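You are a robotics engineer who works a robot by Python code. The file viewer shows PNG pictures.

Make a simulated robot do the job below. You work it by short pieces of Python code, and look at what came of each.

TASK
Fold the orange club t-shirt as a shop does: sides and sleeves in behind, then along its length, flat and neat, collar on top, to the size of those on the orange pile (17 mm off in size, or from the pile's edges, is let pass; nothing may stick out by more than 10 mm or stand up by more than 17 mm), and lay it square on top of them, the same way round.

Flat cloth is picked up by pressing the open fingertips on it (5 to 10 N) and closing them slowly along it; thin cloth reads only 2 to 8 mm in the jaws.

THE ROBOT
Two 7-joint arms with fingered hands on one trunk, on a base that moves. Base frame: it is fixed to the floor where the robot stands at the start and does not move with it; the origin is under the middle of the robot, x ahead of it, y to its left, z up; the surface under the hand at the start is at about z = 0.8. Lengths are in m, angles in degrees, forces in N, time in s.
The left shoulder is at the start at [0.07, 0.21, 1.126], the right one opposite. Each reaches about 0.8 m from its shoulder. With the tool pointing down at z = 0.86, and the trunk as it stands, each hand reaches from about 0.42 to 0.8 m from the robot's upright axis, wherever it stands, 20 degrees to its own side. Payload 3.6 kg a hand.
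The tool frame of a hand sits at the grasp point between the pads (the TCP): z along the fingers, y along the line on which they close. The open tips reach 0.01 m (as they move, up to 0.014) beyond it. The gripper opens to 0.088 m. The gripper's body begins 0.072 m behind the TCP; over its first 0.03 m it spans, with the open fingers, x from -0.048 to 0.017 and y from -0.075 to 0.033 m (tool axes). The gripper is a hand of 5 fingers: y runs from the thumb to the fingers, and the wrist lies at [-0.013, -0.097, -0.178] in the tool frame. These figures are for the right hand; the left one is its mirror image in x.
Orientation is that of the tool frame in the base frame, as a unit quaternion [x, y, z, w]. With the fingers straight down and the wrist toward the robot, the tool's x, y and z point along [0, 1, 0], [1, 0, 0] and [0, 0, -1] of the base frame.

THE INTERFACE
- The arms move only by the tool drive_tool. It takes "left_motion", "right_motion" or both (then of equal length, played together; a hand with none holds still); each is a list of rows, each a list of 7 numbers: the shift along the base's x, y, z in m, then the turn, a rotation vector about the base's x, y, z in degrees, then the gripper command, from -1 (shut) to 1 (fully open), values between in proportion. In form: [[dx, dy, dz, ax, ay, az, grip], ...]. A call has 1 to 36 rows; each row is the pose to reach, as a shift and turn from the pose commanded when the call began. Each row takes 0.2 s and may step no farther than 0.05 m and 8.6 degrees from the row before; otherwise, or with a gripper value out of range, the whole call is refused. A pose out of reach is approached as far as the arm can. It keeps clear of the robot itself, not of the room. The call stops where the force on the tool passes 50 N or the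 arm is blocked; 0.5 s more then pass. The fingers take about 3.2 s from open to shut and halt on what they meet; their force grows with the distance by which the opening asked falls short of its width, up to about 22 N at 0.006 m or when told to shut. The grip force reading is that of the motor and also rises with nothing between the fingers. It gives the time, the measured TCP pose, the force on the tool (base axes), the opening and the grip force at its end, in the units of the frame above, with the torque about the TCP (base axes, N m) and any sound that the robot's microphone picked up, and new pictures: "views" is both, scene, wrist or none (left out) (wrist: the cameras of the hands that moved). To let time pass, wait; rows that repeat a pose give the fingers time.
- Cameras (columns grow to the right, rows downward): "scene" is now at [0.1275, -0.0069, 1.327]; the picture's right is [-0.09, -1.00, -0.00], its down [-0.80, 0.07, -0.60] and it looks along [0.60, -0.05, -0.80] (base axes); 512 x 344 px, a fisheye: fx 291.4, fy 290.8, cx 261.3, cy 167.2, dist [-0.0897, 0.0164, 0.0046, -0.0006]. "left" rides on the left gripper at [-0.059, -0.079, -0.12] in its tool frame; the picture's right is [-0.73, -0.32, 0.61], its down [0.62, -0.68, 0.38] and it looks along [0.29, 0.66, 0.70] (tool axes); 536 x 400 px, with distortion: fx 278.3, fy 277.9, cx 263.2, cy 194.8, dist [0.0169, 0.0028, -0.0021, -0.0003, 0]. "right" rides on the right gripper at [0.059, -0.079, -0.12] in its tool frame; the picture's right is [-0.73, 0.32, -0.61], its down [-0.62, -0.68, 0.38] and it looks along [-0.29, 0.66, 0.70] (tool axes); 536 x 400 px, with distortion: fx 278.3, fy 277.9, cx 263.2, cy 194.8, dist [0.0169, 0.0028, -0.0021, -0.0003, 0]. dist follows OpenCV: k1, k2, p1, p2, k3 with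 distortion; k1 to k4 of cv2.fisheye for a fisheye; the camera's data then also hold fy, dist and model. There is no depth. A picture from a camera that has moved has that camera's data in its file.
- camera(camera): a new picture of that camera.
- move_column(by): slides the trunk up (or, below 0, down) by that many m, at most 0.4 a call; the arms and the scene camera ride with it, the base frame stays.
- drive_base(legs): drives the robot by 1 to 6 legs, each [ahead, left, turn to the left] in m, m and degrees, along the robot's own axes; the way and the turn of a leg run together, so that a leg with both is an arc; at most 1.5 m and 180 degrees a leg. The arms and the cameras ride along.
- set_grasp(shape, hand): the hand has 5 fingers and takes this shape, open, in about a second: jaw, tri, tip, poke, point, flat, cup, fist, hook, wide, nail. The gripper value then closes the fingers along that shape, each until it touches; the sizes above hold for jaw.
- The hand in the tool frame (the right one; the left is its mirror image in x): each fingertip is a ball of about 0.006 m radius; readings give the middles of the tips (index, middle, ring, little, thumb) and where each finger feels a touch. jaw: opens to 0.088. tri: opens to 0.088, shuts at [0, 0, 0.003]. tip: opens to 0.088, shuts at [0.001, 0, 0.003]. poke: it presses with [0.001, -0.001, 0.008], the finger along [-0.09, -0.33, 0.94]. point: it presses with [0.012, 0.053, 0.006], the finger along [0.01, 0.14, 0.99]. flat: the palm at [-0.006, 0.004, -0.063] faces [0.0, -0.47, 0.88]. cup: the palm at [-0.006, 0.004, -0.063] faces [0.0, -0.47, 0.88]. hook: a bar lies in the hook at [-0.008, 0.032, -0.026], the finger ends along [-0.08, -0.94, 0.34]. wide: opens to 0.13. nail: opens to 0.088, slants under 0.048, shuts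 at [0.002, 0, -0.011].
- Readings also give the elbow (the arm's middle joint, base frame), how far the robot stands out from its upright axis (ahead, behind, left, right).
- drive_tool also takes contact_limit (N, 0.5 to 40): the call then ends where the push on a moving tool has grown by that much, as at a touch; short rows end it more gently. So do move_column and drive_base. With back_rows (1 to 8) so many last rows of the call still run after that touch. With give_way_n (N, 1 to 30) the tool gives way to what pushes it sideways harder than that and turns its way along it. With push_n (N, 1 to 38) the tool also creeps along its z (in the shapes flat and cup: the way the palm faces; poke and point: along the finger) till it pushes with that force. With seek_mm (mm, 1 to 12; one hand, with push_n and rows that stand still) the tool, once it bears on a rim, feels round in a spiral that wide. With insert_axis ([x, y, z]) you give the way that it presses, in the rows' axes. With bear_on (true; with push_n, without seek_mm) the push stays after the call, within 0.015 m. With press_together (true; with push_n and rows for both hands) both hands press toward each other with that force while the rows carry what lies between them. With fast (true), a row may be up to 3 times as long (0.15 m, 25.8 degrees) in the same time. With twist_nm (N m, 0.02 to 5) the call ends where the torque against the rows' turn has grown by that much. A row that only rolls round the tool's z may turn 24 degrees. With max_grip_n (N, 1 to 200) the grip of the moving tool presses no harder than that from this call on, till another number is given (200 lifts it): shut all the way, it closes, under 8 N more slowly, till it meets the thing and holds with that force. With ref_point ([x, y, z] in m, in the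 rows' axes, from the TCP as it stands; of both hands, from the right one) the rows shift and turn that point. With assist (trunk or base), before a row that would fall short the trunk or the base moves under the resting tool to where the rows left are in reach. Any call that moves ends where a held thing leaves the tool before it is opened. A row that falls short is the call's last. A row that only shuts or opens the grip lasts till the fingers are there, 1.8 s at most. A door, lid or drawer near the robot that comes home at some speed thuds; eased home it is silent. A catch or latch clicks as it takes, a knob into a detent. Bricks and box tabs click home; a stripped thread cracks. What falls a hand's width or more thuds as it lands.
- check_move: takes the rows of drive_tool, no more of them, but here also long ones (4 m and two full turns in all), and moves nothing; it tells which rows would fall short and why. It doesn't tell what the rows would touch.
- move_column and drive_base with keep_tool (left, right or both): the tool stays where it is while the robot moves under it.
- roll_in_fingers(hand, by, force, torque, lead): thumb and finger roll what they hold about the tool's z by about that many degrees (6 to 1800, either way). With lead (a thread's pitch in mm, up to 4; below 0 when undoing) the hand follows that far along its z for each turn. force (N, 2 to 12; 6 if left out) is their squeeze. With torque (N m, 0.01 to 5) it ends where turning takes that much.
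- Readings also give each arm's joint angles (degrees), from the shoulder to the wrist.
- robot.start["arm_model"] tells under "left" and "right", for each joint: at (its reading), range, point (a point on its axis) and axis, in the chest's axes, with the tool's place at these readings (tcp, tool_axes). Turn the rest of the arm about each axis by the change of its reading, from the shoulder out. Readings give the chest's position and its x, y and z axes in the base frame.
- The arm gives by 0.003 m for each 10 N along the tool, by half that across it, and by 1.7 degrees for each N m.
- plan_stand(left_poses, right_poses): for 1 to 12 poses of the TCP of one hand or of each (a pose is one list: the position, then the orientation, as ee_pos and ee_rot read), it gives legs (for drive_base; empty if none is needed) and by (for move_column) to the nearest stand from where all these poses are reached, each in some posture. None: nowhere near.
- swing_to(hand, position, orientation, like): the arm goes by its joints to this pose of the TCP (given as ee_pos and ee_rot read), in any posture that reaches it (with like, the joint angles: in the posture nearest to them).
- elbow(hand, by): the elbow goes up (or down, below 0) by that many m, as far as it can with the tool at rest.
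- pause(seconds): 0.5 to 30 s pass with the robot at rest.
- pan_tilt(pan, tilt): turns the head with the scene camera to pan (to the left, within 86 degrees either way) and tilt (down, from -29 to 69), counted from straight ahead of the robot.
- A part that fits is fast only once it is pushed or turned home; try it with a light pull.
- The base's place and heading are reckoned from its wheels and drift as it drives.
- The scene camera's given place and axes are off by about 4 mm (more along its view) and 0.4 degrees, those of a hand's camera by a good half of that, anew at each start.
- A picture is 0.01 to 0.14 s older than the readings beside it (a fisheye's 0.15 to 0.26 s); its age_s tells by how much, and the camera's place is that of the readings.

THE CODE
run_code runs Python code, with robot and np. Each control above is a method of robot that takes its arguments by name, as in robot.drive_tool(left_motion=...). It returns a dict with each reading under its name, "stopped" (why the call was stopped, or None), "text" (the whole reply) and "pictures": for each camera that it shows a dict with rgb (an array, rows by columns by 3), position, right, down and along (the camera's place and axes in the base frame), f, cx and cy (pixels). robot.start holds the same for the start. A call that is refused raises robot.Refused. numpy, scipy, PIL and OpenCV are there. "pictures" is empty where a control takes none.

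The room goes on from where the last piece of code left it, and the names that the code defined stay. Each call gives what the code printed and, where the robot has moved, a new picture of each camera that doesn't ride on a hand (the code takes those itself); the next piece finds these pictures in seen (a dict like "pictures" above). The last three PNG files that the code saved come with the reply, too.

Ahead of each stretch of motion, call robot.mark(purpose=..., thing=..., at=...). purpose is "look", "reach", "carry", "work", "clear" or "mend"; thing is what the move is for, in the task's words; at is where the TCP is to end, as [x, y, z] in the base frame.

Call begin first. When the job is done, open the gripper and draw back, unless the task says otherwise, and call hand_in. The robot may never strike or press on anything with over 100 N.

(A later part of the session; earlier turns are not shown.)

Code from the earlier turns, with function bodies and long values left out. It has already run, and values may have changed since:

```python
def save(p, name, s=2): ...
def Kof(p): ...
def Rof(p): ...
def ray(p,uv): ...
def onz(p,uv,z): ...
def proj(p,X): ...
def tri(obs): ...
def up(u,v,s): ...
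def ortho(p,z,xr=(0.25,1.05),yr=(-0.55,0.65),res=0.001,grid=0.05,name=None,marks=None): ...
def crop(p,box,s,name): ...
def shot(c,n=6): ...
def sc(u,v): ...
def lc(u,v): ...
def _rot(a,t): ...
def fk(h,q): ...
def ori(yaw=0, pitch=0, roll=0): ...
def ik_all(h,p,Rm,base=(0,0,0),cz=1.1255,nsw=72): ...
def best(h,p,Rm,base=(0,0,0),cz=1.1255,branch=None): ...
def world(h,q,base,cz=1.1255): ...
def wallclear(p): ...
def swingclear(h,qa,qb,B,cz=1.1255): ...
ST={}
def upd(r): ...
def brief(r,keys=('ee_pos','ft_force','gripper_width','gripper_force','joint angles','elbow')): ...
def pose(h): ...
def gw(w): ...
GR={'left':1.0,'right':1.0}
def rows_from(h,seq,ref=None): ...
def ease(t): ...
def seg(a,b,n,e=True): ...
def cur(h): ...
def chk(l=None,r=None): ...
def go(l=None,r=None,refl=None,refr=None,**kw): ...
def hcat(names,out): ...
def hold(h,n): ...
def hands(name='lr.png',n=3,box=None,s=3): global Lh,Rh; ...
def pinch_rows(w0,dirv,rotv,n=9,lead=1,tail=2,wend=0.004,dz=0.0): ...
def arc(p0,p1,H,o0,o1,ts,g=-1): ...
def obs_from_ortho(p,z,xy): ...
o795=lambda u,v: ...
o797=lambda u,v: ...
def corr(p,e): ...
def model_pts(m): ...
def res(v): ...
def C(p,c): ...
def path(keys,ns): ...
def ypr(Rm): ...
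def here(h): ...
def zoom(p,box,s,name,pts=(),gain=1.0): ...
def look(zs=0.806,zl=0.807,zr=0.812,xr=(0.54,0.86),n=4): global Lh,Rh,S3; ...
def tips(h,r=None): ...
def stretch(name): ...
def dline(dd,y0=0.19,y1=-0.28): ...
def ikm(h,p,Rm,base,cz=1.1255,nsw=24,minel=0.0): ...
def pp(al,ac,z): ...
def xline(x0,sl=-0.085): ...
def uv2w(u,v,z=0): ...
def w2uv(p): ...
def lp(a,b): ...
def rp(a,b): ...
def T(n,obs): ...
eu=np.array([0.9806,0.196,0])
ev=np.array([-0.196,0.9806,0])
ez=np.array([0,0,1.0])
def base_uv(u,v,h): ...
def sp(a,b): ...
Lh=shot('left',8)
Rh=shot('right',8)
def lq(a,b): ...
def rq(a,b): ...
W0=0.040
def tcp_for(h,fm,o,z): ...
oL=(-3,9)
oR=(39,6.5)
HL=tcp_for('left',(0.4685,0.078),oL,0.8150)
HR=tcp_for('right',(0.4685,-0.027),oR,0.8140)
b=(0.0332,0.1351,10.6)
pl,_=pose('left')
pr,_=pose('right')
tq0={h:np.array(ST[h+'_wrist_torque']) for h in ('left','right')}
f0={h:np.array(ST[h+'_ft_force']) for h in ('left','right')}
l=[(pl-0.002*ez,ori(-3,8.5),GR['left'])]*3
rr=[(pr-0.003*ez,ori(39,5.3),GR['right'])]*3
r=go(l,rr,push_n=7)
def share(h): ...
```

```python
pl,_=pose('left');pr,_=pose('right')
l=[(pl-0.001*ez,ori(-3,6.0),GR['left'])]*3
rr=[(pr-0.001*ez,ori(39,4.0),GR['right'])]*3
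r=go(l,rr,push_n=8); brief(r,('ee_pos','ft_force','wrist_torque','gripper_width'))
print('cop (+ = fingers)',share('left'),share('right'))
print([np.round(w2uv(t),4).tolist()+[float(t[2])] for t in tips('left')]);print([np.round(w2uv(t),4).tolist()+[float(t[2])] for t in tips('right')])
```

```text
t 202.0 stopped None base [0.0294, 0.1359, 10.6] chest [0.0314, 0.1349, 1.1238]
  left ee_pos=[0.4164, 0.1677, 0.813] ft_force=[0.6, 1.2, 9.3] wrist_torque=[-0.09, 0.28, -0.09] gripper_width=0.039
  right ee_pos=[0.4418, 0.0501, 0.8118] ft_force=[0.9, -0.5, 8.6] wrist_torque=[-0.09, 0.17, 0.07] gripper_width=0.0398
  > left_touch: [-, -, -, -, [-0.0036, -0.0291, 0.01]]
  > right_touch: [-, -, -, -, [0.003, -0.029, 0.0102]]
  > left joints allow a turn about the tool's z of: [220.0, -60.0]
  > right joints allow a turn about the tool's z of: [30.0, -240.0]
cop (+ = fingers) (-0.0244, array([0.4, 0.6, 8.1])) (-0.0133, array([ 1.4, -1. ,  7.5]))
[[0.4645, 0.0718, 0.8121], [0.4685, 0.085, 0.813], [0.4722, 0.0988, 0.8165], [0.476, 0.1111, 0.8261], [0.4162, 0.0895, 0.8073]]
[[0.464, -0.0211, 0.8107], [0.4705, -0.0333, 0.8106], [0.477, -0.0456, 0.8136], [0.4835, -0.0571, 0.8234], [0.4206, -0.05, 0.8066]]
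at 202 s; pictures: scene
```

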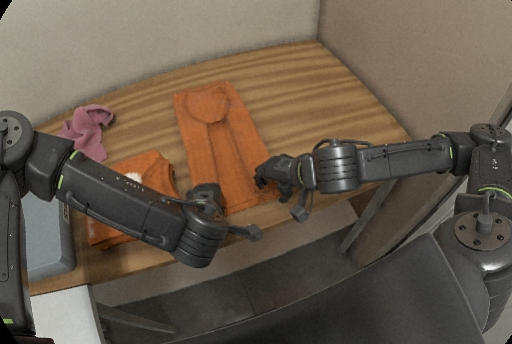

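```python
def pinch2(h,yaw,p0,p1,p2,w0,wend,n=9,tail=3,sink=0.001,pin='fingers'):
    p,Rm=pose(h);sx=0.002 if h=='left' else -0.002
    def off(w,pt):
        t=np.array([sx,max(w,wend)/2+0.0065,0.003]) if pin=='fingers' else np.array([0,-max(w,wend)/2-0.0065,0.0025])
        return ori(yaw,pt)@t
    F=p+off(w0,p0);out=[]
    out.append((F-off(w0,p1)-0.3*sink*ez+np.array([0,0,(off(w0,p1)-off(w0,p0))[2]])*0.7,ori(yaw,p1),gw(w0)))
    dz0=out[0][0][2]-(F-off(w0,p1))[2]
    for i in range(1,n+1):
        w=w0*(1-i/n);pt=p1+(p2-p1)*min(1,i/5)
        out.append((F-off(w,pt)+(dz0-0.7*sink*i/n)*ez,ori(yaw,pt),gw(w)))
    return out+[out[-1]]*tail
l=pinch2('left',-3,6.0,4.2,7.5,0.040,0.010)
rr=pinch2('right',39,4.0,3.2,6.0,0.040,0.008)
pl,_=pose('left');pr,_=pose('right')
for a,b in zip(l,rr): print(np.round(a[0]-pl,4),np.round(b[0]-pr,4),round(a[2],2))
print(chk(l,rr))
```

```text
[ 0. -0. -0.] [ 0.      0.     -0.0002] -0.09
[ 0.0022 -0.0001 -0.0002] [ 0.0017  0.0014 -0.0004] -0.19
[ 0.0044 -0.0002 -0.0004] [ 0.0034  0.0028 -0.0005] -0.29
[ 0.0066 -0.0003 -0.0005] [ 0.0052  0.0042 -0.0006] -0.39
[ 0.0088 -0.0005 -0.0005] [ 0.0069  0.0056 -0.0007] -0.49
[ 0.011  -0.0006 -0.0005] [ 0.0086  0.0069 -0.0007] -0.6
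[ 0.0132 -0.0007 -0.0003] [ 0.0103  0.0083 -0.0006] -0.7
[ 0.0149 -0.0008 -0.0002] [ 0.012   0.0097 -0.0004] -0.8
[ 0.0149 -0.0008 -0.0002] [ 0.0123  0.01   -0.0004] -0.9
[ 0.0149 -0.0008 -0.0003] [ 0.0123  0.01   -0.0005] -1.0
[ 0.0149 -0.0008 -0.0003] [ 0.0123  0.01   -0.0005] -1.0
[ 0.0149 -0.0008 -0.0003] [ 0.0123  0.01   -0.0005] -1.0
[ 0.0149 -0.0008 -0.0003] [ 0.0123  0.01   -0.0005] -1.0
every row is in reach
left fingertips at the last pose, as now bent (base frame): [[0.457, 0.16, 0.81], [0.459, 0.174, 0.811], [0.459, 0.188, 0.813], [0.46, 0.201, 0.824], [0.407, 0.168, 0.804]]
right fingertips at the last pose, as now bent (base frame): [[0.472, 0.081, 0.808], [0.481, 0.07, 0.808], [0.489, 0.059, 0.811], [0.498, 0.049, 0.821], [0.435, 0.044, 0.802]]
at 202 s; pictures: scene
```

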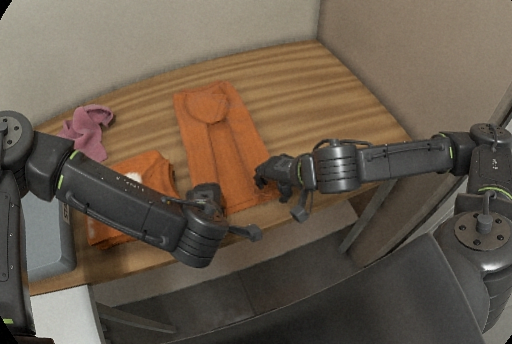

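```python
robot.mark(purpose="work",thing="orange club t-shirt",at=[float(x) for x in rr[-1][0]])
r=go(l,rr,push_n=8); brief(r,('ee_pos','ft_force','wrist_torque','gripper_width','gripper_force'))
print([np.round(w2uv(t),4).tolist()+[float(t[2])] for t in tips('left')]);print([np.round(w2uv(t),4).tolist()+[float(t[2])] for t in tips('right')])
hands('lr.png',3,(150,60,500,400),2.2)
```

```text
t 205.3 stopped None base [0.0294, 0.1359, 10.6] chest [0.0307, 0.1349, 1.1237]
  left ee_pos=[0.4316, 0.1666, 0.8116] ft_force=[-1.0, 0.1, 8.7] wrist_torque=[-0.1, -0.02, -0.1] gripper_width=0.0064 gripper_force=22.0
  right ee_pos=[0.4535, 0.0604, 0.8108] ft_force=[-1.4, 0.0, 7.3] wrist_torque=[0.05, -0.05, 0.03] gripper_width=0.01 gripper_force=21.9
  > left joints allow a turn about the tool's z of: [220.0, -60.0]
  > right joints allow a turn about the tool's z of: [30.0, -240.0]
[[0.467, 0.0721, 0.809], [0.4649, 0.0858, 0.8102], [0.4666, 0.1003, 0.8123], [0.469, 0.1128, 0.8223], [0.4553, 0.0762, 0.8118]]
[[0.4653, -0.0221, 0.8092], [0.4701, -0.0328, 0.8099], [0.4722, -0.0474, 0.8097], [0.4784, -0.0586, 0.8219], [0.455, -0.0289, 0.8127]]
at 206 s; pictures: scene, lr.png
```

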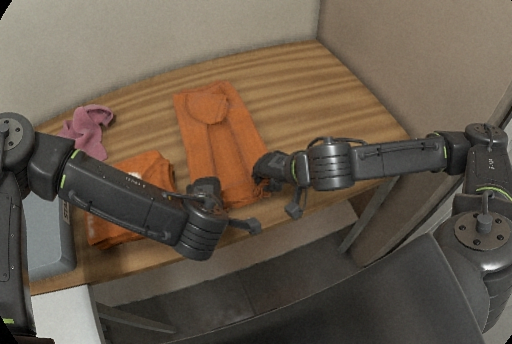

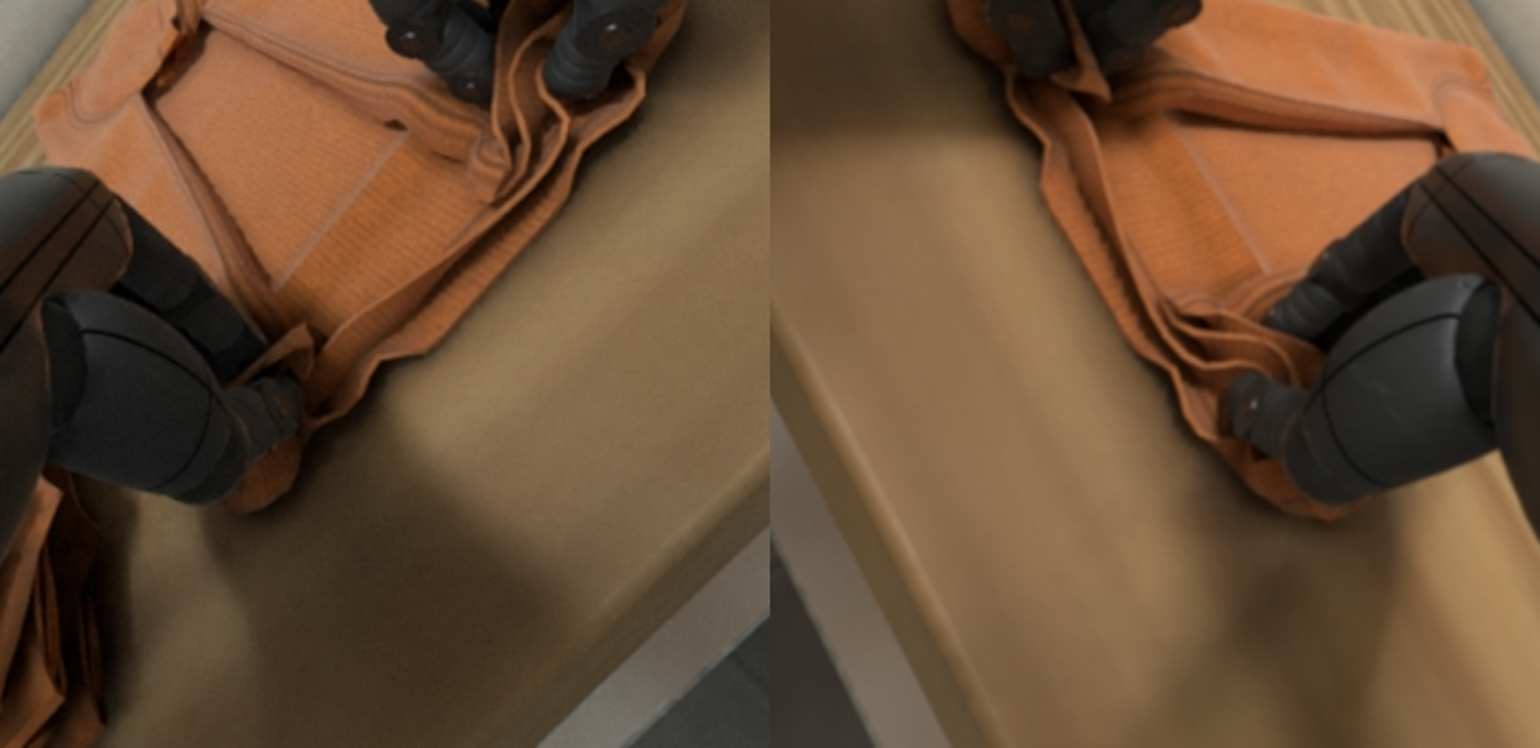

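```python
pl,_=pose('left');pr,_=pose('right')
HL0,HR0=pl.copy(),pr.copy();print(w2uv(pl),w2uv(pr))
def hk(p0,du,dv,z): q=p0+du*eu+dv*ev;q[2]=z;return q
K=[(0,0,None,1),(0.010,0,0.832,0.9),(0.058,-0.001,0.892,0.5),(0.115,-0.002,0.945,0)]
l=path([(hk(pl,a,b,z or pl[2]),(-3-4*(1-s),7.5*s),-1) for a,b,z,s in K],[3,4,5])
rr=path([(hk(pr,a,b,z or pr[2]),(39-2*(1-s),6*s),-1) for a,b,z,s in K],[3,4,5])
print(chk(l,rr))
robot.mark(purpose="work",thing="orange club t-shirt",at=[float(x) for x in hk(pr,0.355,-0.007,0.835)])
r=go(l,rr); brief(r)
print('wall',wallclear(np.array(ST['right_elbow'])),w2uv(ST['right_elbow']))
hands('lr.png',2,(0,0,536,400),1.5)
```

```text
[0.45588056 0.07877436] [ 0.4565405  -0.02965776]
every row is in reach
left fingertips at the last pose, as now bent (base frame): [[0.557, 0.186, 0.939], [0.553, 0.195, 0.94], [0.552, 0.209, 0.942], [0.556, 0.222, 0.952], [0.546, 0.185, 0.943]]
right fingertips at the last pose, as now bent (base frame): [[0.576, 0.089, 0.938], [0.581, 0.08, 0.939], [0.587, 0.066, 0.94], [0.595, 0.056, 0.951], [0.567, 0.082, 0.943]]
t 208.7 stopped None base [0.0294, 0.1359, 10.6] chest [0.0334, 0.1351, 1.1236]
  left ee_pos=[0.5455, 0.1873, 0.9418] ft_force=[0.0, 0.2, 0.3] gripper_width=0.005 gripper_force=22.7 joint angles=[112.3, 14.7, -115.5, 104.3, 66.9, -55.6, 83.7] elbow=[0.331, 0.459, 1.227]
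  right ee_pos=[0.5679, 0.0805, 0.9416] ft_force=[-0.8, 0.4, -0.1] gripper_width=0.0044 gripper_force=23.1 joint angles=[74.8, 54.3, -72.2, 116.9, 62.4, -68.3, 37.3] elbow=[0.374, -0.251, 1.08]
  > left joints allow a turn about the tool's z of: [110.0, -80.0]
  > right joints allow a turn about the tool's z of: [80.0, -100.0]
wall 0.1519751185286165 [ 0.3175484 -0.3194346]
at 209 s; pictures: scene, lr.png
```

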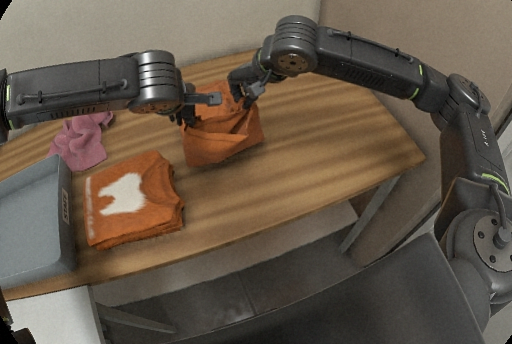

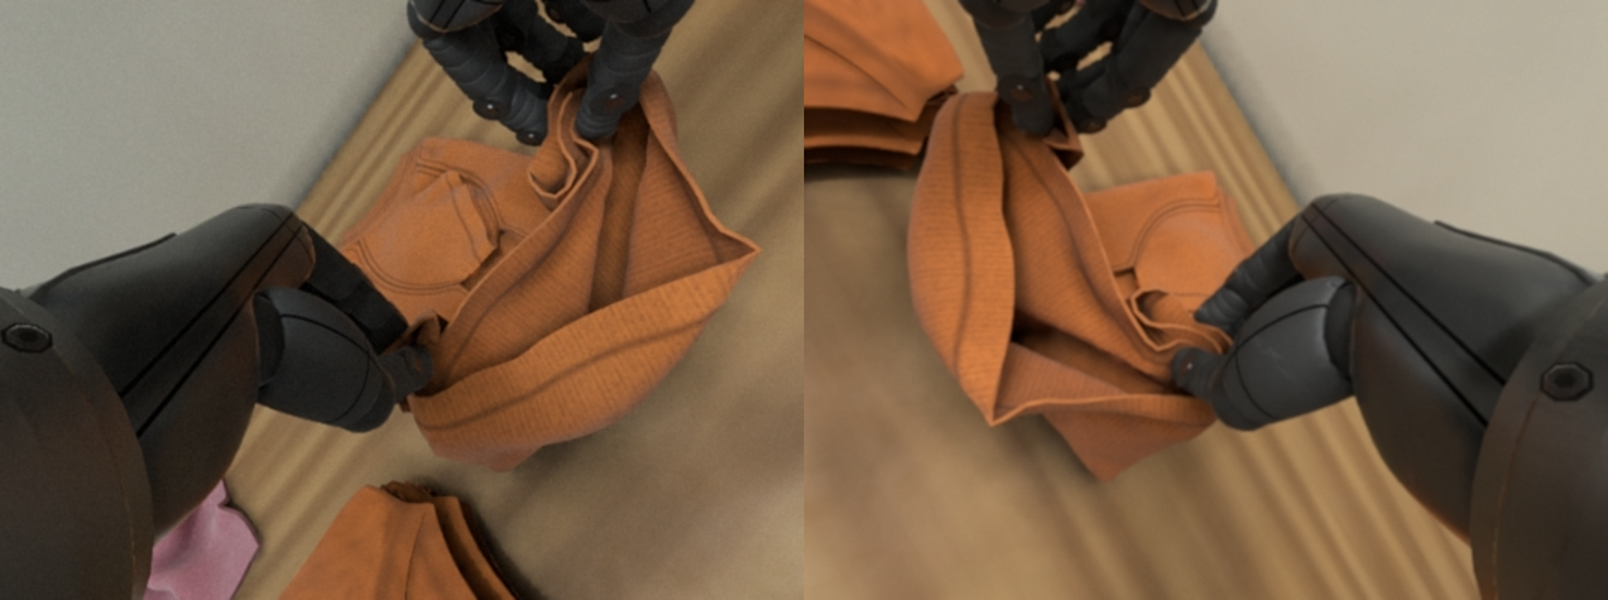

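```python
S=shot('scene',5);Sc=C(S,'scene');crop(Sc,(150,50,300,190),7,'z.png')
Lc=C(Lh,'left');Rc=C(Rh,'right')
T('pocket tip',[(Lc,lq(759,250)),(Rc,rq(993,425))])
print(np.round(w2uv(pose('left')[0]),4),np.round(w2uv(pose('right')[0]),4))
for n,c,q in (('fold left',Lc,lq(510,470)),('fold right',Rc,rq(1108,478))):
    P=np.ravel(onz(c,q,0.808));print(n,np.round(w2uv(P),4))
P=np.ravel(onz(Rc,rq(1214,172),0.81));print('l corner',np.round(w2uv(P),4))
P=np.ravel(onz(Lc,lq(424,138),0.81));print('r corner',np.round(w2uv(P),4))
```

```text
pocket tip [0.5052 0.0885 0.927 ] uv [ 0.5127 -0.0122] [0.0005, 0.0005]
[0.5716 0.0767] [ 0.5727 -0.0324]
fold left [0.5728 0.1101]
fold right [ 0.5846 -0.0771]
l corner [0.8507 0.0964]
r corner [ 0.8385 -0.0682]
at 209 s; pictures: z.png
```

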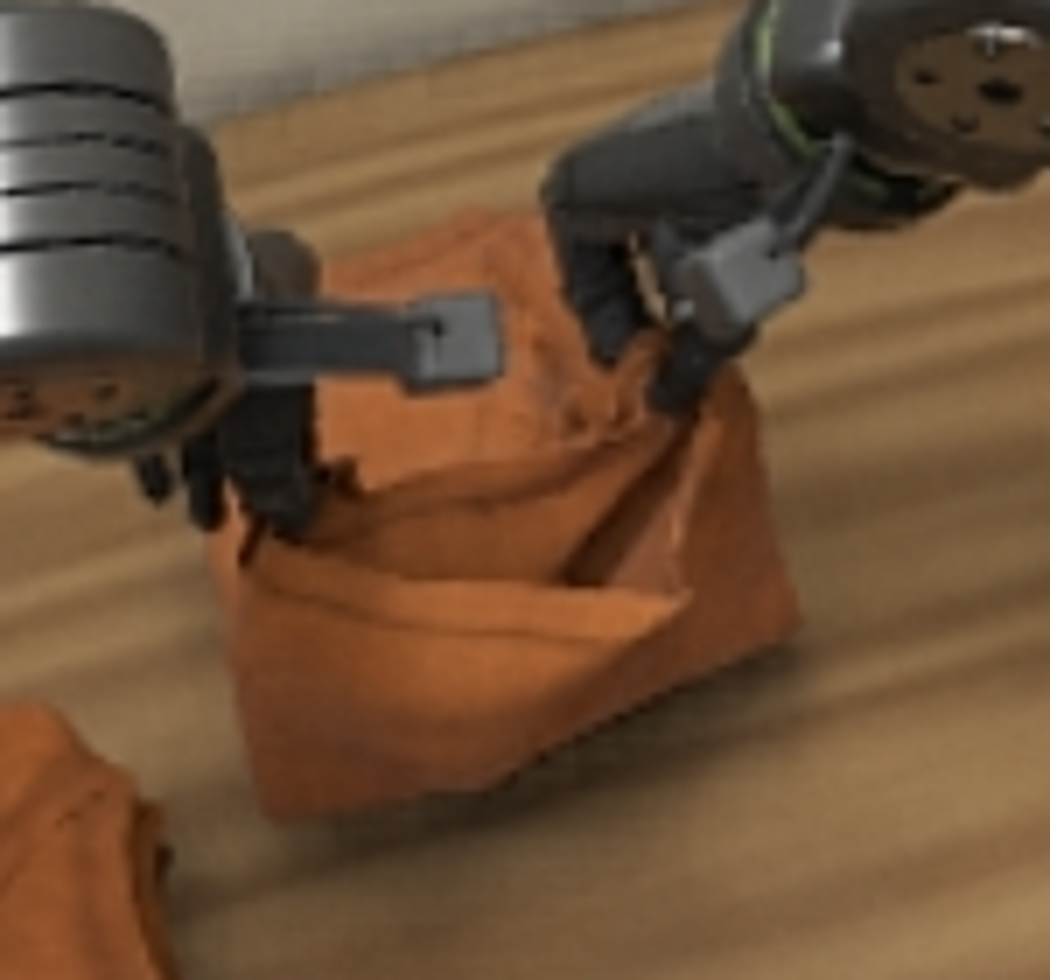

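```python
r=upd(robot.drive_base(legs=[[0.135,0.0,0]])); brief(r)
print(np.round(w2uv(pose('left')[0]),4),np.round(w2uv(pose('right')[0]),4),np.round(w2uv(ST['robot x, y, heading']),4))
S=shot('scene',2);Sc=C(S,'scene');crop(Sc,(150,50,300,190),7,'z.png')
hands('lr.png',2,(0,0,536,400),1.5)
```

```text
t 210.9 stopped None base [0.1607, 0.1623, 10.5] chest [0.1649, 0.1596, 1.1236]
  left ee_pos=[0.677, 0.2114, 0.9419] ft_force=[-0.1, 0.5, 0.0] gripper_width=0.005 gripper_force=22.7 joint angles=[112.3, 14.7, -115.5, 104.4, 66.8, -55.6, 83.8] elbow=[0.463, 0.484, 1.227]
  right ee_pos=[0.6993, 0.1043, 0.9421] ft_force=[-0.3, 0.2, 1.0] gripper_width=0.0044 gripper_force=21.9 joint angles=[74.9, 54.3, -72.2, 116.7, 62.7, -68.4, 37.1] elbow=[0.506, -0.227, 1.08]
[0.7053 0.0746] [ 0.7062 -0.0348] [0.1894 0.1277]
at 211 s; pictures: scene, z.png, lr.png
```

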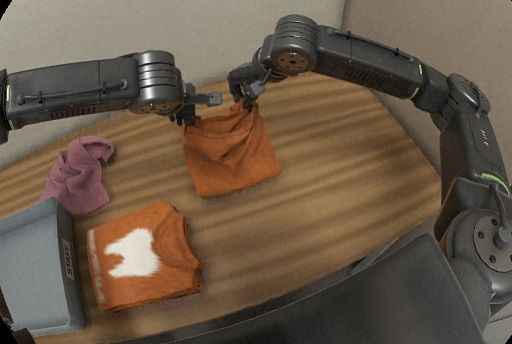

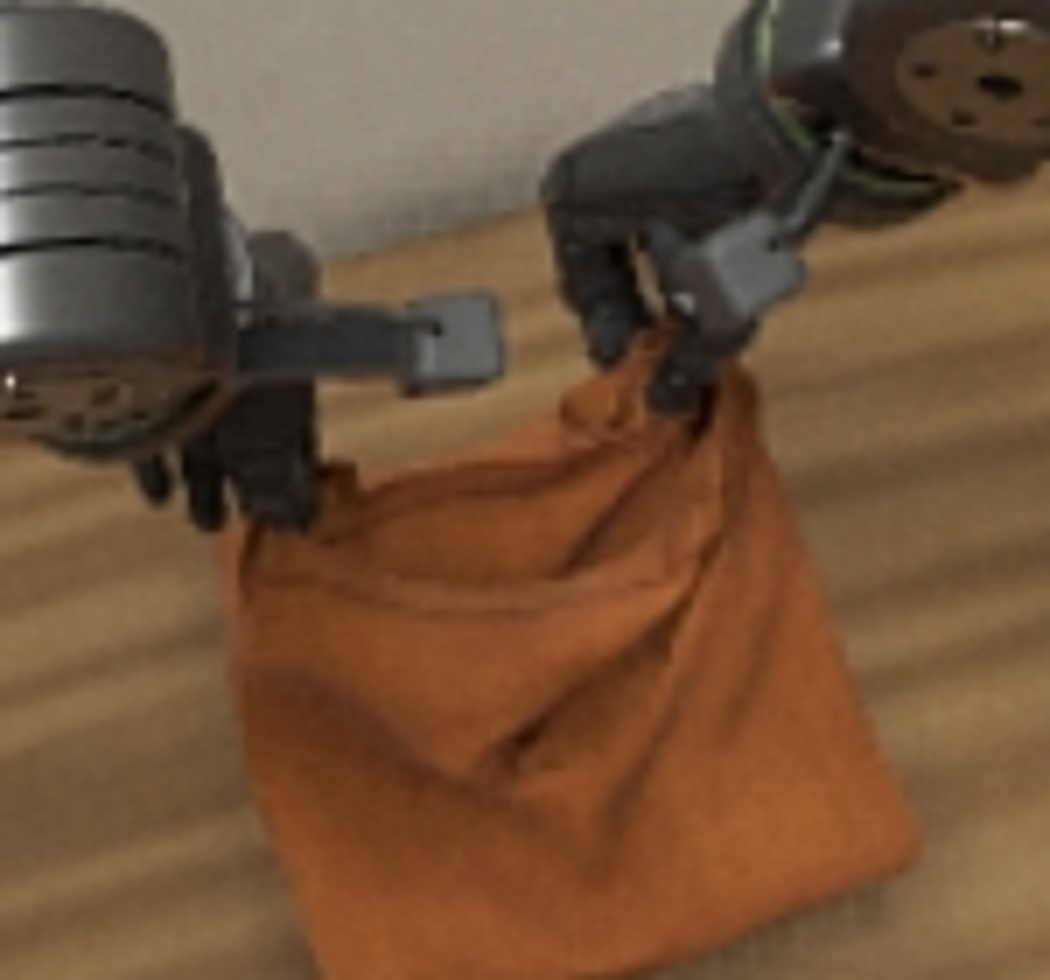

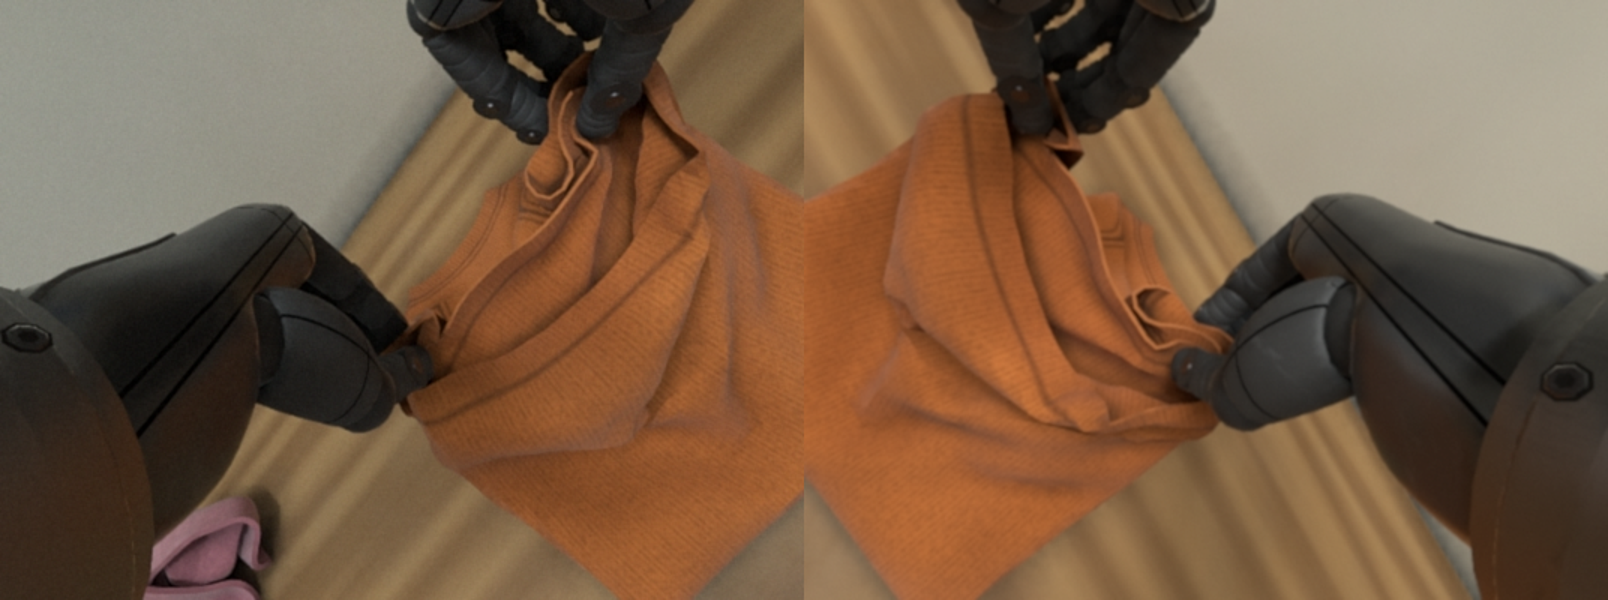

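```python
S=shot('scene',5);Sc=C(S,'scene')
zoom(Sc,(170,120,300,215),8,'z.png')
for n,q in (('fold left',(199.5,196)),('fold right',(281,172))):
    P=np.ravel(onz(Sc,q,0.808));print(n,np.round(w2uv(P),4))
pl,_=pose('left');pr,_=pose('right')
def hv(u,v,z): return uv2w(u,v,z)
KL=[(pl,(-7.2,0)),(hv(0.755,0.0735,0.925),(-7,-3)),(hv(0.788,0.073,0.885),(-7,-6)),(hv(0.800,0.073,0.850),(-7,-8))]
KR=[(pr,(36.8,0)),(hv(0.756,-0.0365,0.925),(36,-3)),(hv(0.789,-0.0375,0.885),(35,-6)),(hv(0.801,-0.038,0.850),(35,-8))]
l=path([(p,o,-1) for p,o in KL],[4,4,4]);rr=path([(p,o,-1) for p,o in KR],[4,4,4])
print(chk(l,rr))
```

```text
fold left [0.6293 0.1024]
fold right [ 0.6193 -0.0786]
every row is in reach
left fingertips at the last pose, as now bent (base frame): [[0.782, 0.226, 0.844], [0.777, 0.237, 0.847], [0.776, 0.251, 0.849], [0.781, 0.263, 0.859], [0.772, 0.226, 0.851]]
right fingertips at the last pose, as now bent (base frame): [[0.801, 0.127, 0.844], [0.806, 0.117, 0.845], [0.809, 0.103, 0.848], [0.819, 0.094, 0.859], [0.794, 0.12, 0.85]]
at 211 s; pictures: scene, z.png
```

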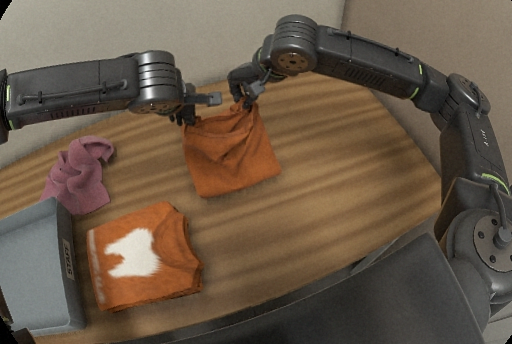

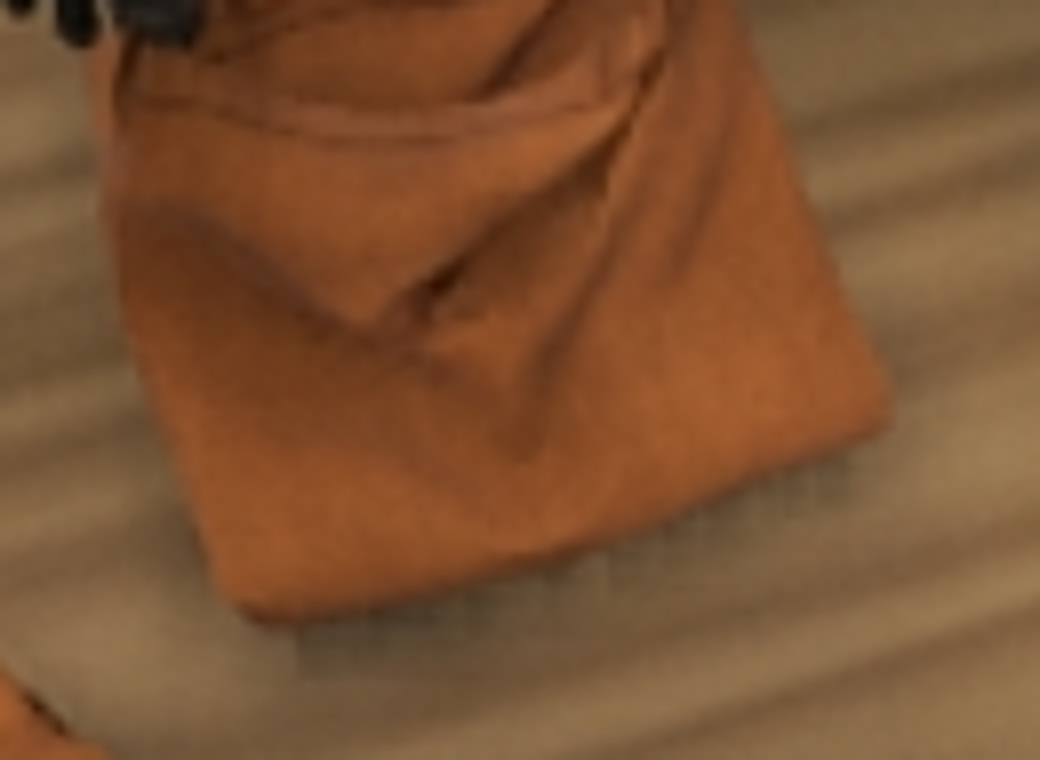

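```python
r=go(l,rr); brief(r)
print(np.round(w2uv(pose('left')[0]),4),np.round(w2uv(pose('right')[0]),4))
S=shot('scene',4);Sc=C(S,'scene');zoom(Sc,(160,80,310,215),7,'z.png')
ortho(Sc,0.81,(0.55,0.9),(0.0,0.35),0.0004,0.025,'o.png')
hands('lr.png',2,(0,0,536,400),1.5)
```

```text
t 214.3 stopped None base [0.1607, 0.1623, 10.5] chest [0.1662, 0.1599, 1.1241]
  left ee_pos=[0.7704, 0.2285, 0.8494] ft_force=[0.0, 0.1, 0.5] gripper_width=0.005 gripper_force=22.3 joint angles=[95.3, 5.0, -116.0, 68.2, 79.6, -48.8, 55.1] elbow=[0.494, 0.437, 1.14]
  right ee_pos=[0.7937, 0.1195, 0.8495] ft_force=[0.2, 0.5, -0.3] gripper_width=0.0044 gripper_force=22.2 joint angles=[70.9, 37.7, -75.5, 82.9, 64.4, -63.0, 21.2] elbow=[0.544, -0.15, 1.046]
  > left joints allow a turn about the tool's z of: [60.0, -40.0]
  > right joints allow a turn about the tool's z of: [40.0, -60.0]
[0.8002 0.0731] [ 0.8017 -0.0384]
at 215 s; pictures: scene, z.png, o.png, lr.png
```

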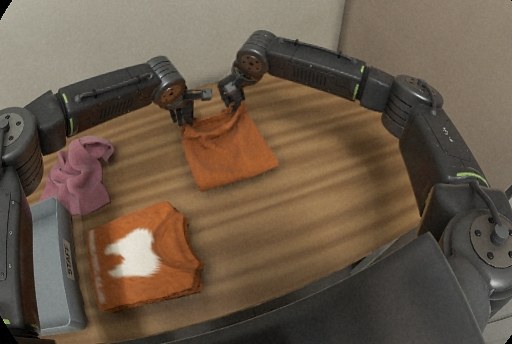

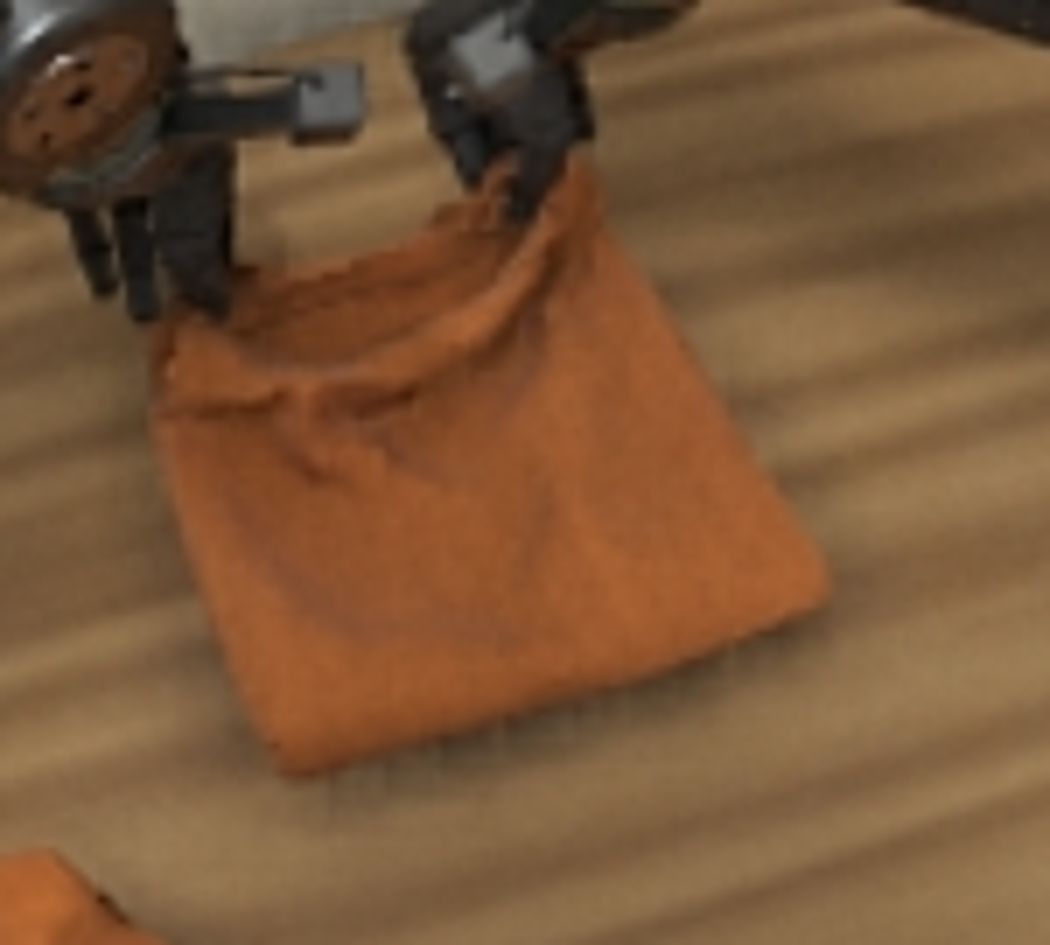

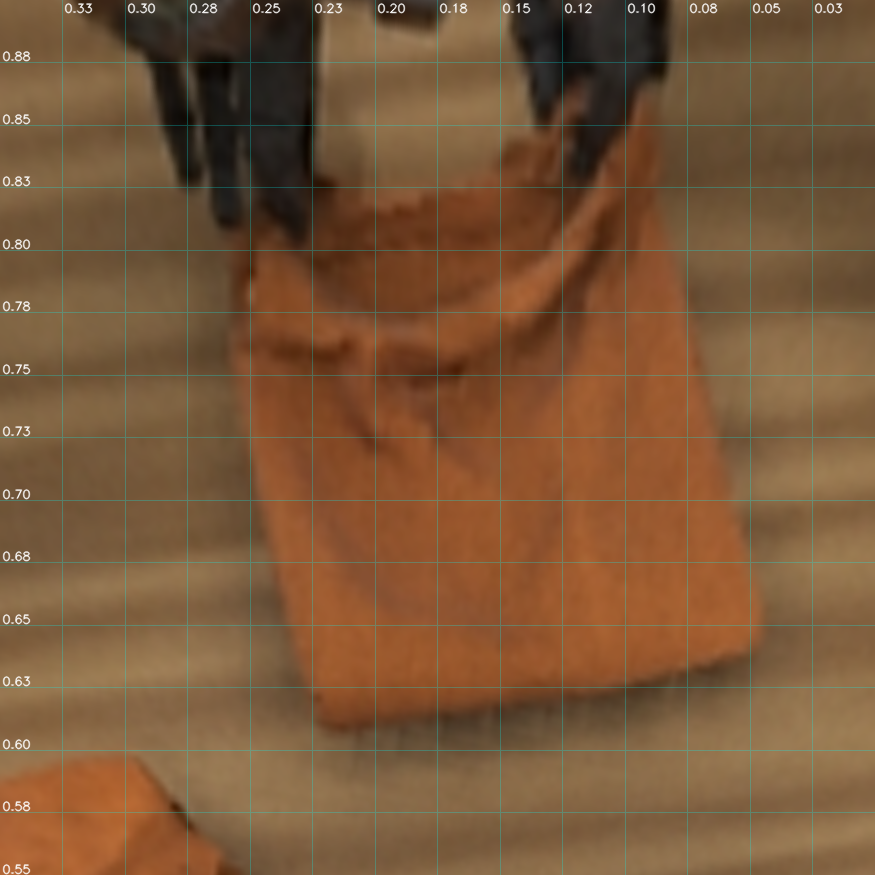

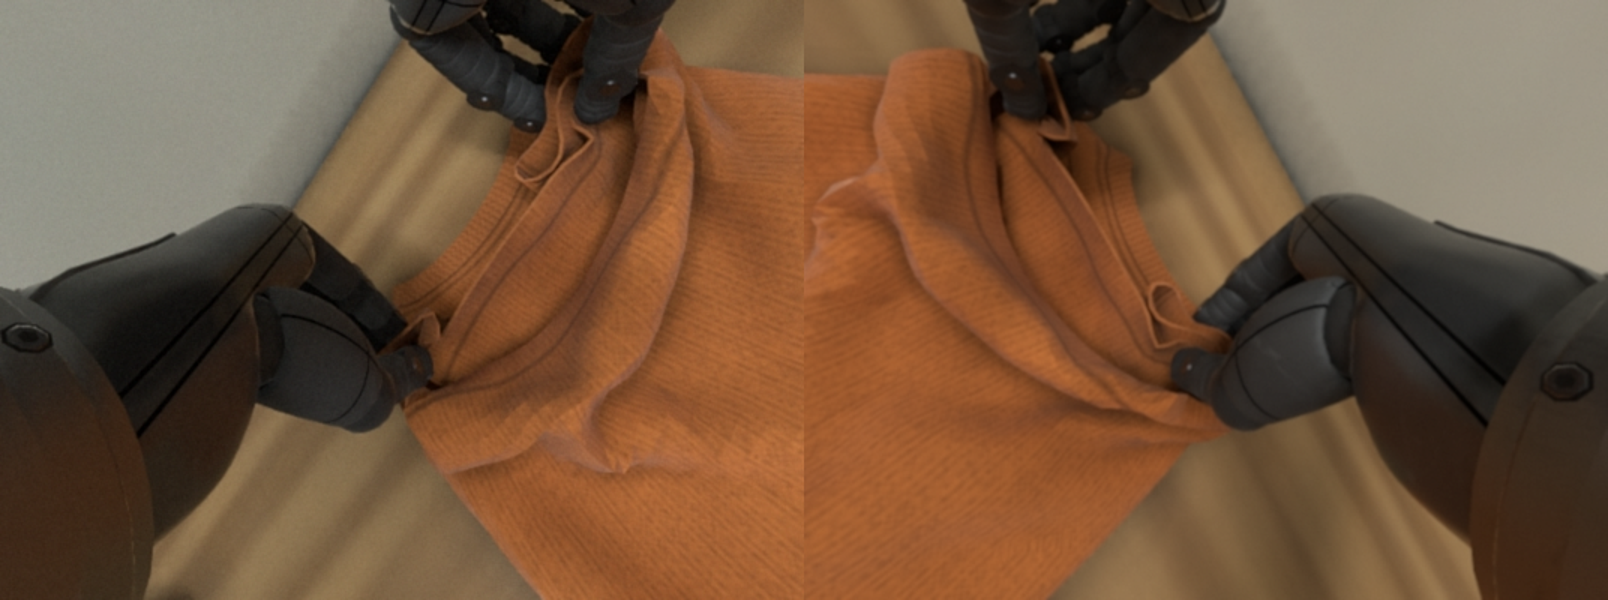

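```python
pl,_=pose('left');pr,_=pose('right')
def release(h,p,yaw,p0,p1,w0,w1,n,lift=0.003):
    def off(w,pt): return ori(yaw,pt)@np.array([0,-w/2-0.0065,0.0025])
    Tm=p+off(w0,p0);out=[]
    for i in range(1,n+1):
        w=w0+(w1-w0)*i/n;pt=p0+(p1-p0)*min(1,i/(n*0.6))
        out.append((Tm-off(w,pt)+lift*ez*i/n,ori(yaw,pt),gw(w)))
    return out
EL=hv(0.812,0.0735,0.829);ER=hv(0.813,-0.039,0.831)
l=path([(pl,(-7,-8),-1),(EL,(-5,-11),-1)],[4]);rr=path([(pr,(35,-8),-1),(ER,(33,-11),-1)],[4])
l+=release('left',EL,-5,-11,2,0.004,0.052,9);rr+=release('right',ER,33,-11,2,0.004,0.052,9)
print(chk(l,rr))
robot.mark(purpose="work",thing="orange club t-shirt",at=[float(x) for x in ER])
r=go(l,rr); brief(r)
print([np.round(w2uv(t),4).tolist()+[float(t[2])] for t in tips('left')]);print([np.round(w2uv(t),4).tolist()+[float(t[2])] for t in tips('right')])
S=shot('scene',4);Sc=C(S,'scene');zoom(Sc,(160,80,310,215),7,'z.png')
hands('lr.png',3,(100,0,536,400),1.9)
```

```text
every row is in reach
left fingertips at the last pose, as now bent (base frame): [[0.818, 0.227, 0.832], [0.812, 0.238, 0.833], [0.81, 0.252, 0.835], [0.813, 0.265, 0.845], [0.806, 0.227, 0.836]]
right fingertips at the last pose, as now bent (base frame): [[0.833, 0.141, 0.833], [0.837, 0.131, 0.834], [0.839, 0.117, 0.836], [0.848, 0.107, 0.847], [0.824, 0.134, 0.838]]
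t 217.7 stopped None base [0.1607, 0.1623, 10.5] chest [0.1661, 0.1599, 1.1228]
  left ee_pos=[0.8057, 0.2291, 0.8348] ft_force=[0.3, 0.0, 0.1] gripper_width=0.0512 gripper_force=0.0 joint angles=[92.3, 3.3, -117.7, 64.7, 65.6, -42.5, 66.2] elbow=[0.496, 0.428, 1.122]
  right ee_pos=[0.8242, 0.1341, 0.8369] ft_force=[-0.2, -0.6, 0.1] gripper_width=0.0516 gripper_force=0.1 joint angles=[68.5, 36.4, -75.8, 80.0, 57.6, -51.9, 24.6] elbow=[0.542, -0.145, 1.033]
  > left joints allow a turn about the tool's z of: [20.0, -30.0]
  > right joints allow a turn about the tool's z of: [30.0, -70.0]
[[0.8641, 0.053, 0.8321], [0.869, 0.0678, 0.8332], [0.8716, 0.0805, 0.8354], [0.8772, 0.0922, 0.8457], [0.8027, 0.0755, 0.8296]]
[[0.8619, -0.0136, 0.8342], [0.8675, -0.0263, 0.8347], [0.8733, -0.0392, 0.8377], [0.8797, -0.0508, 0.848], [0.8036, -0.0418, 0.8333]]
at 218 s; pictures: scene, z.png, lr.png
```

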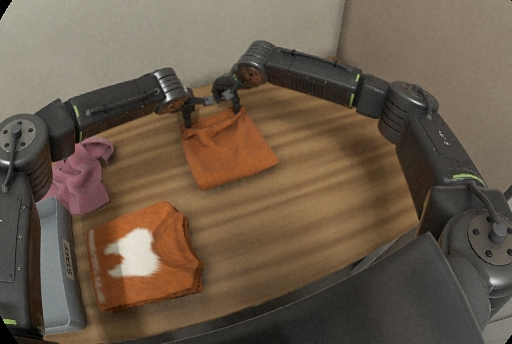

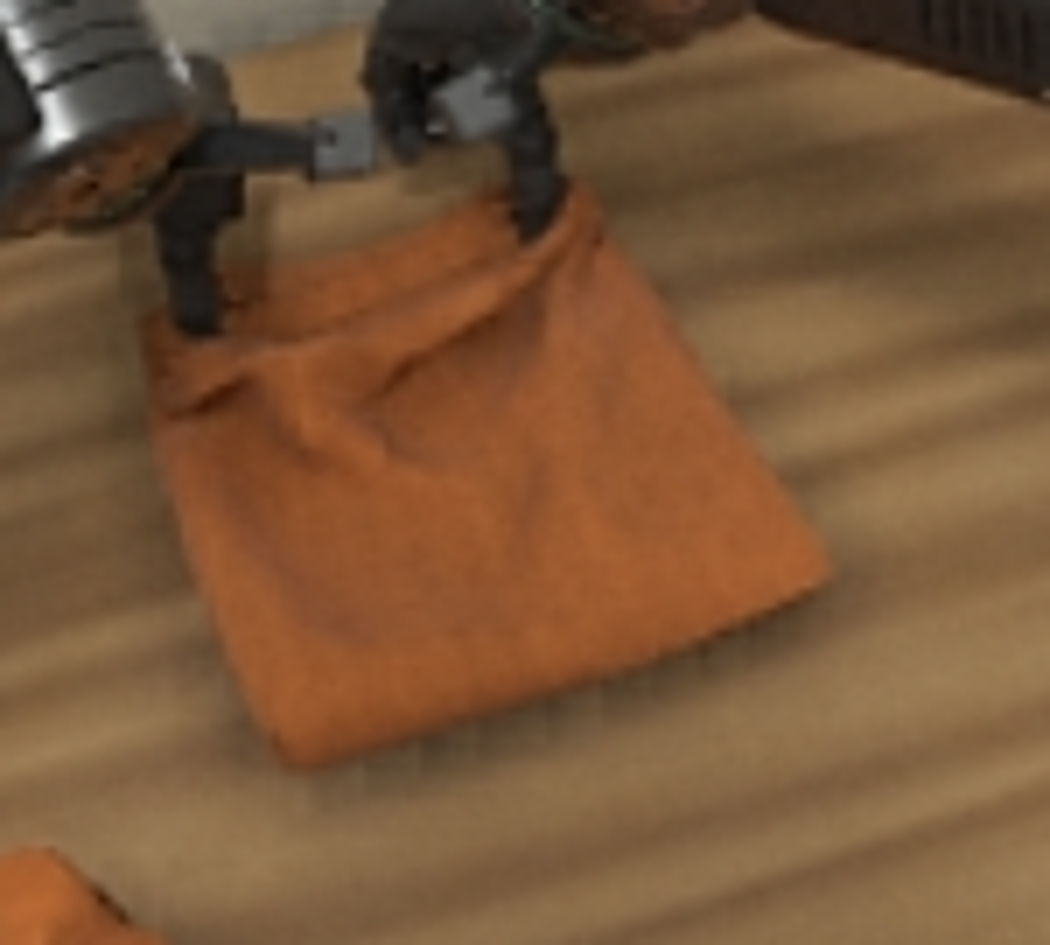

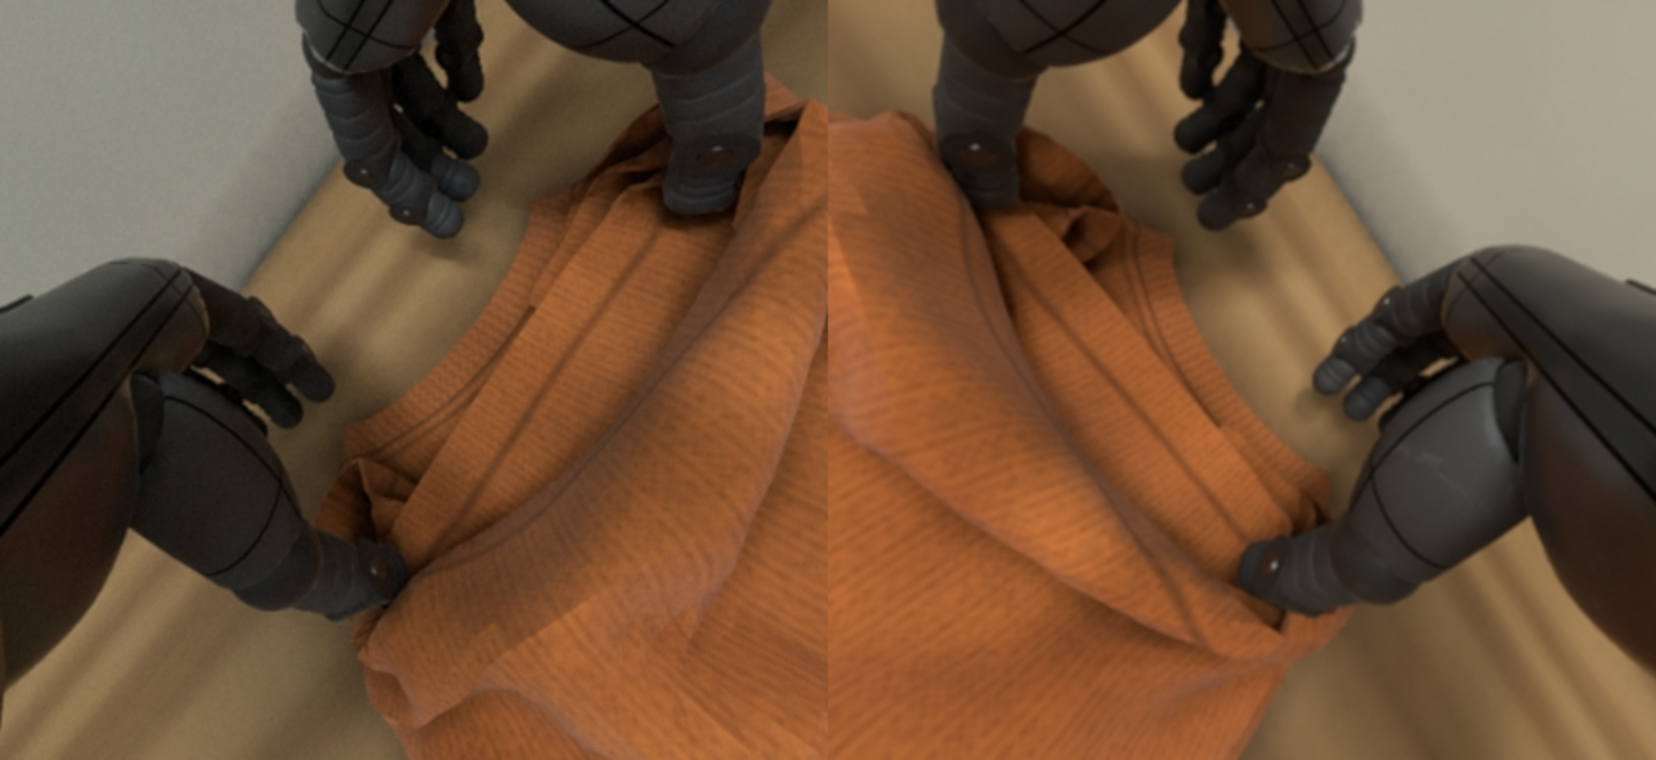

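```python
pl,_=pose('left');pr,_=pose('right')
l=path([(pl,(-5,2),GR['left']),(pl+0.003*eu+0.018*ez,(-5,1),GR['left']),(pl-0.02*eu+0.034*ez,(-6,-2),GR['left']),(pl-0.06*eu+0.034*ez,(-7,-4),GR['left'])],[2,2,3])
rr=path([(pr,(33,2),GR['right']),(pr+0.003*eu+0.018*ez,(33,1),GR['right']),(pr-0.02*eu+0.032*ez,(33,-2),GR['right']),(pr-0.06*eu+0.032*ez,(33,-4),GR['right'])],[2,2,3])
print(chk(l,rr))
robot.mark(purpose="reach",thing="orange club t-shirt",at=[float(x) for x in rr[-1][0]])
r=go(l,rr); brief(r)
print([np.round(w2uv(t),4).tolist()+[float(t[2])] for t in tips('left')]);print([np.round(w2uv(t),4).tolist()+[float(t[2])] for t in tips('right')])
S=shot('scene',4);Sc=C(S,'scene');zoom(Sc,(160,80,310,215),7,'z.png')
hands('lr.png',4,(100,0,536,400),1.9)
```

```text
every row is in reach
left fingertips at the last pose, as now bent (base frame): [[0.778, 0.208, 0.863], [0.779, 0.223, 0.864], [0.781, 0.236, 0.867], [0.785, 0.249, 0.877], [0.714, 0.221, 0.868]]
right fingertips at the last pose, as now bent (base frame): [[0.79, 0.144, 0.864], [0.797, 0.132, 0.864], [0.805, 0.121, 0.867], [0.814, 0.111, 0.876], [0.738, 0.105, 0.869]]
t 219.8 stopped None base [0.1607, 0.1623, 10.5] chest [0.1659, 0.1599, 1.123]
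  left ee_pos=[0.7469, 0.2176, 0.8691] ft_force=[0.6, 0.0, 0.0] gripper_width=0.052 gripper_force=0.2 joint angles=[98.9, 8.3, -115.6, 80.6, 70.3, -50.2, 67.8] elbow=[0.489, 0.454, 1.159]
  right ee_pos=[0.7657, 0.1222, 0.8688] ft_force=[0.5, 0.1, 0.0] gripper_width=0.0518 gripper_force=0.0 joint angles=[71.5, 43.1, -76.5, 95.5, 59.7, -62.9, 32.4] elbow=[0.533, -0.176, 1.052]
  > left joints allow a turn about the tool's z of: [90.0, -30.0]
  > right joints allow a turn about the tool's z of: [30.0, -80.0]
[[0.8032, 0.0523, 0.8633], [0.8089, 0.0669, 0.8642], [0.8121, 0.0795, 0.8664], [0.819, 0.0905, 0.8764], [0.7428, 0.0771, 0.8673]]
[[0.8019, -0.0141, 0.8631], [0.8074, -0.0269, 0.8635], [0.8136, -0.0397, 0.8663], [0.8207, -0.0511, 0.8763], [0.7435, -0.0418, 0.8684]]
at 220 s; pictures: scene, z.png, lr.png
```

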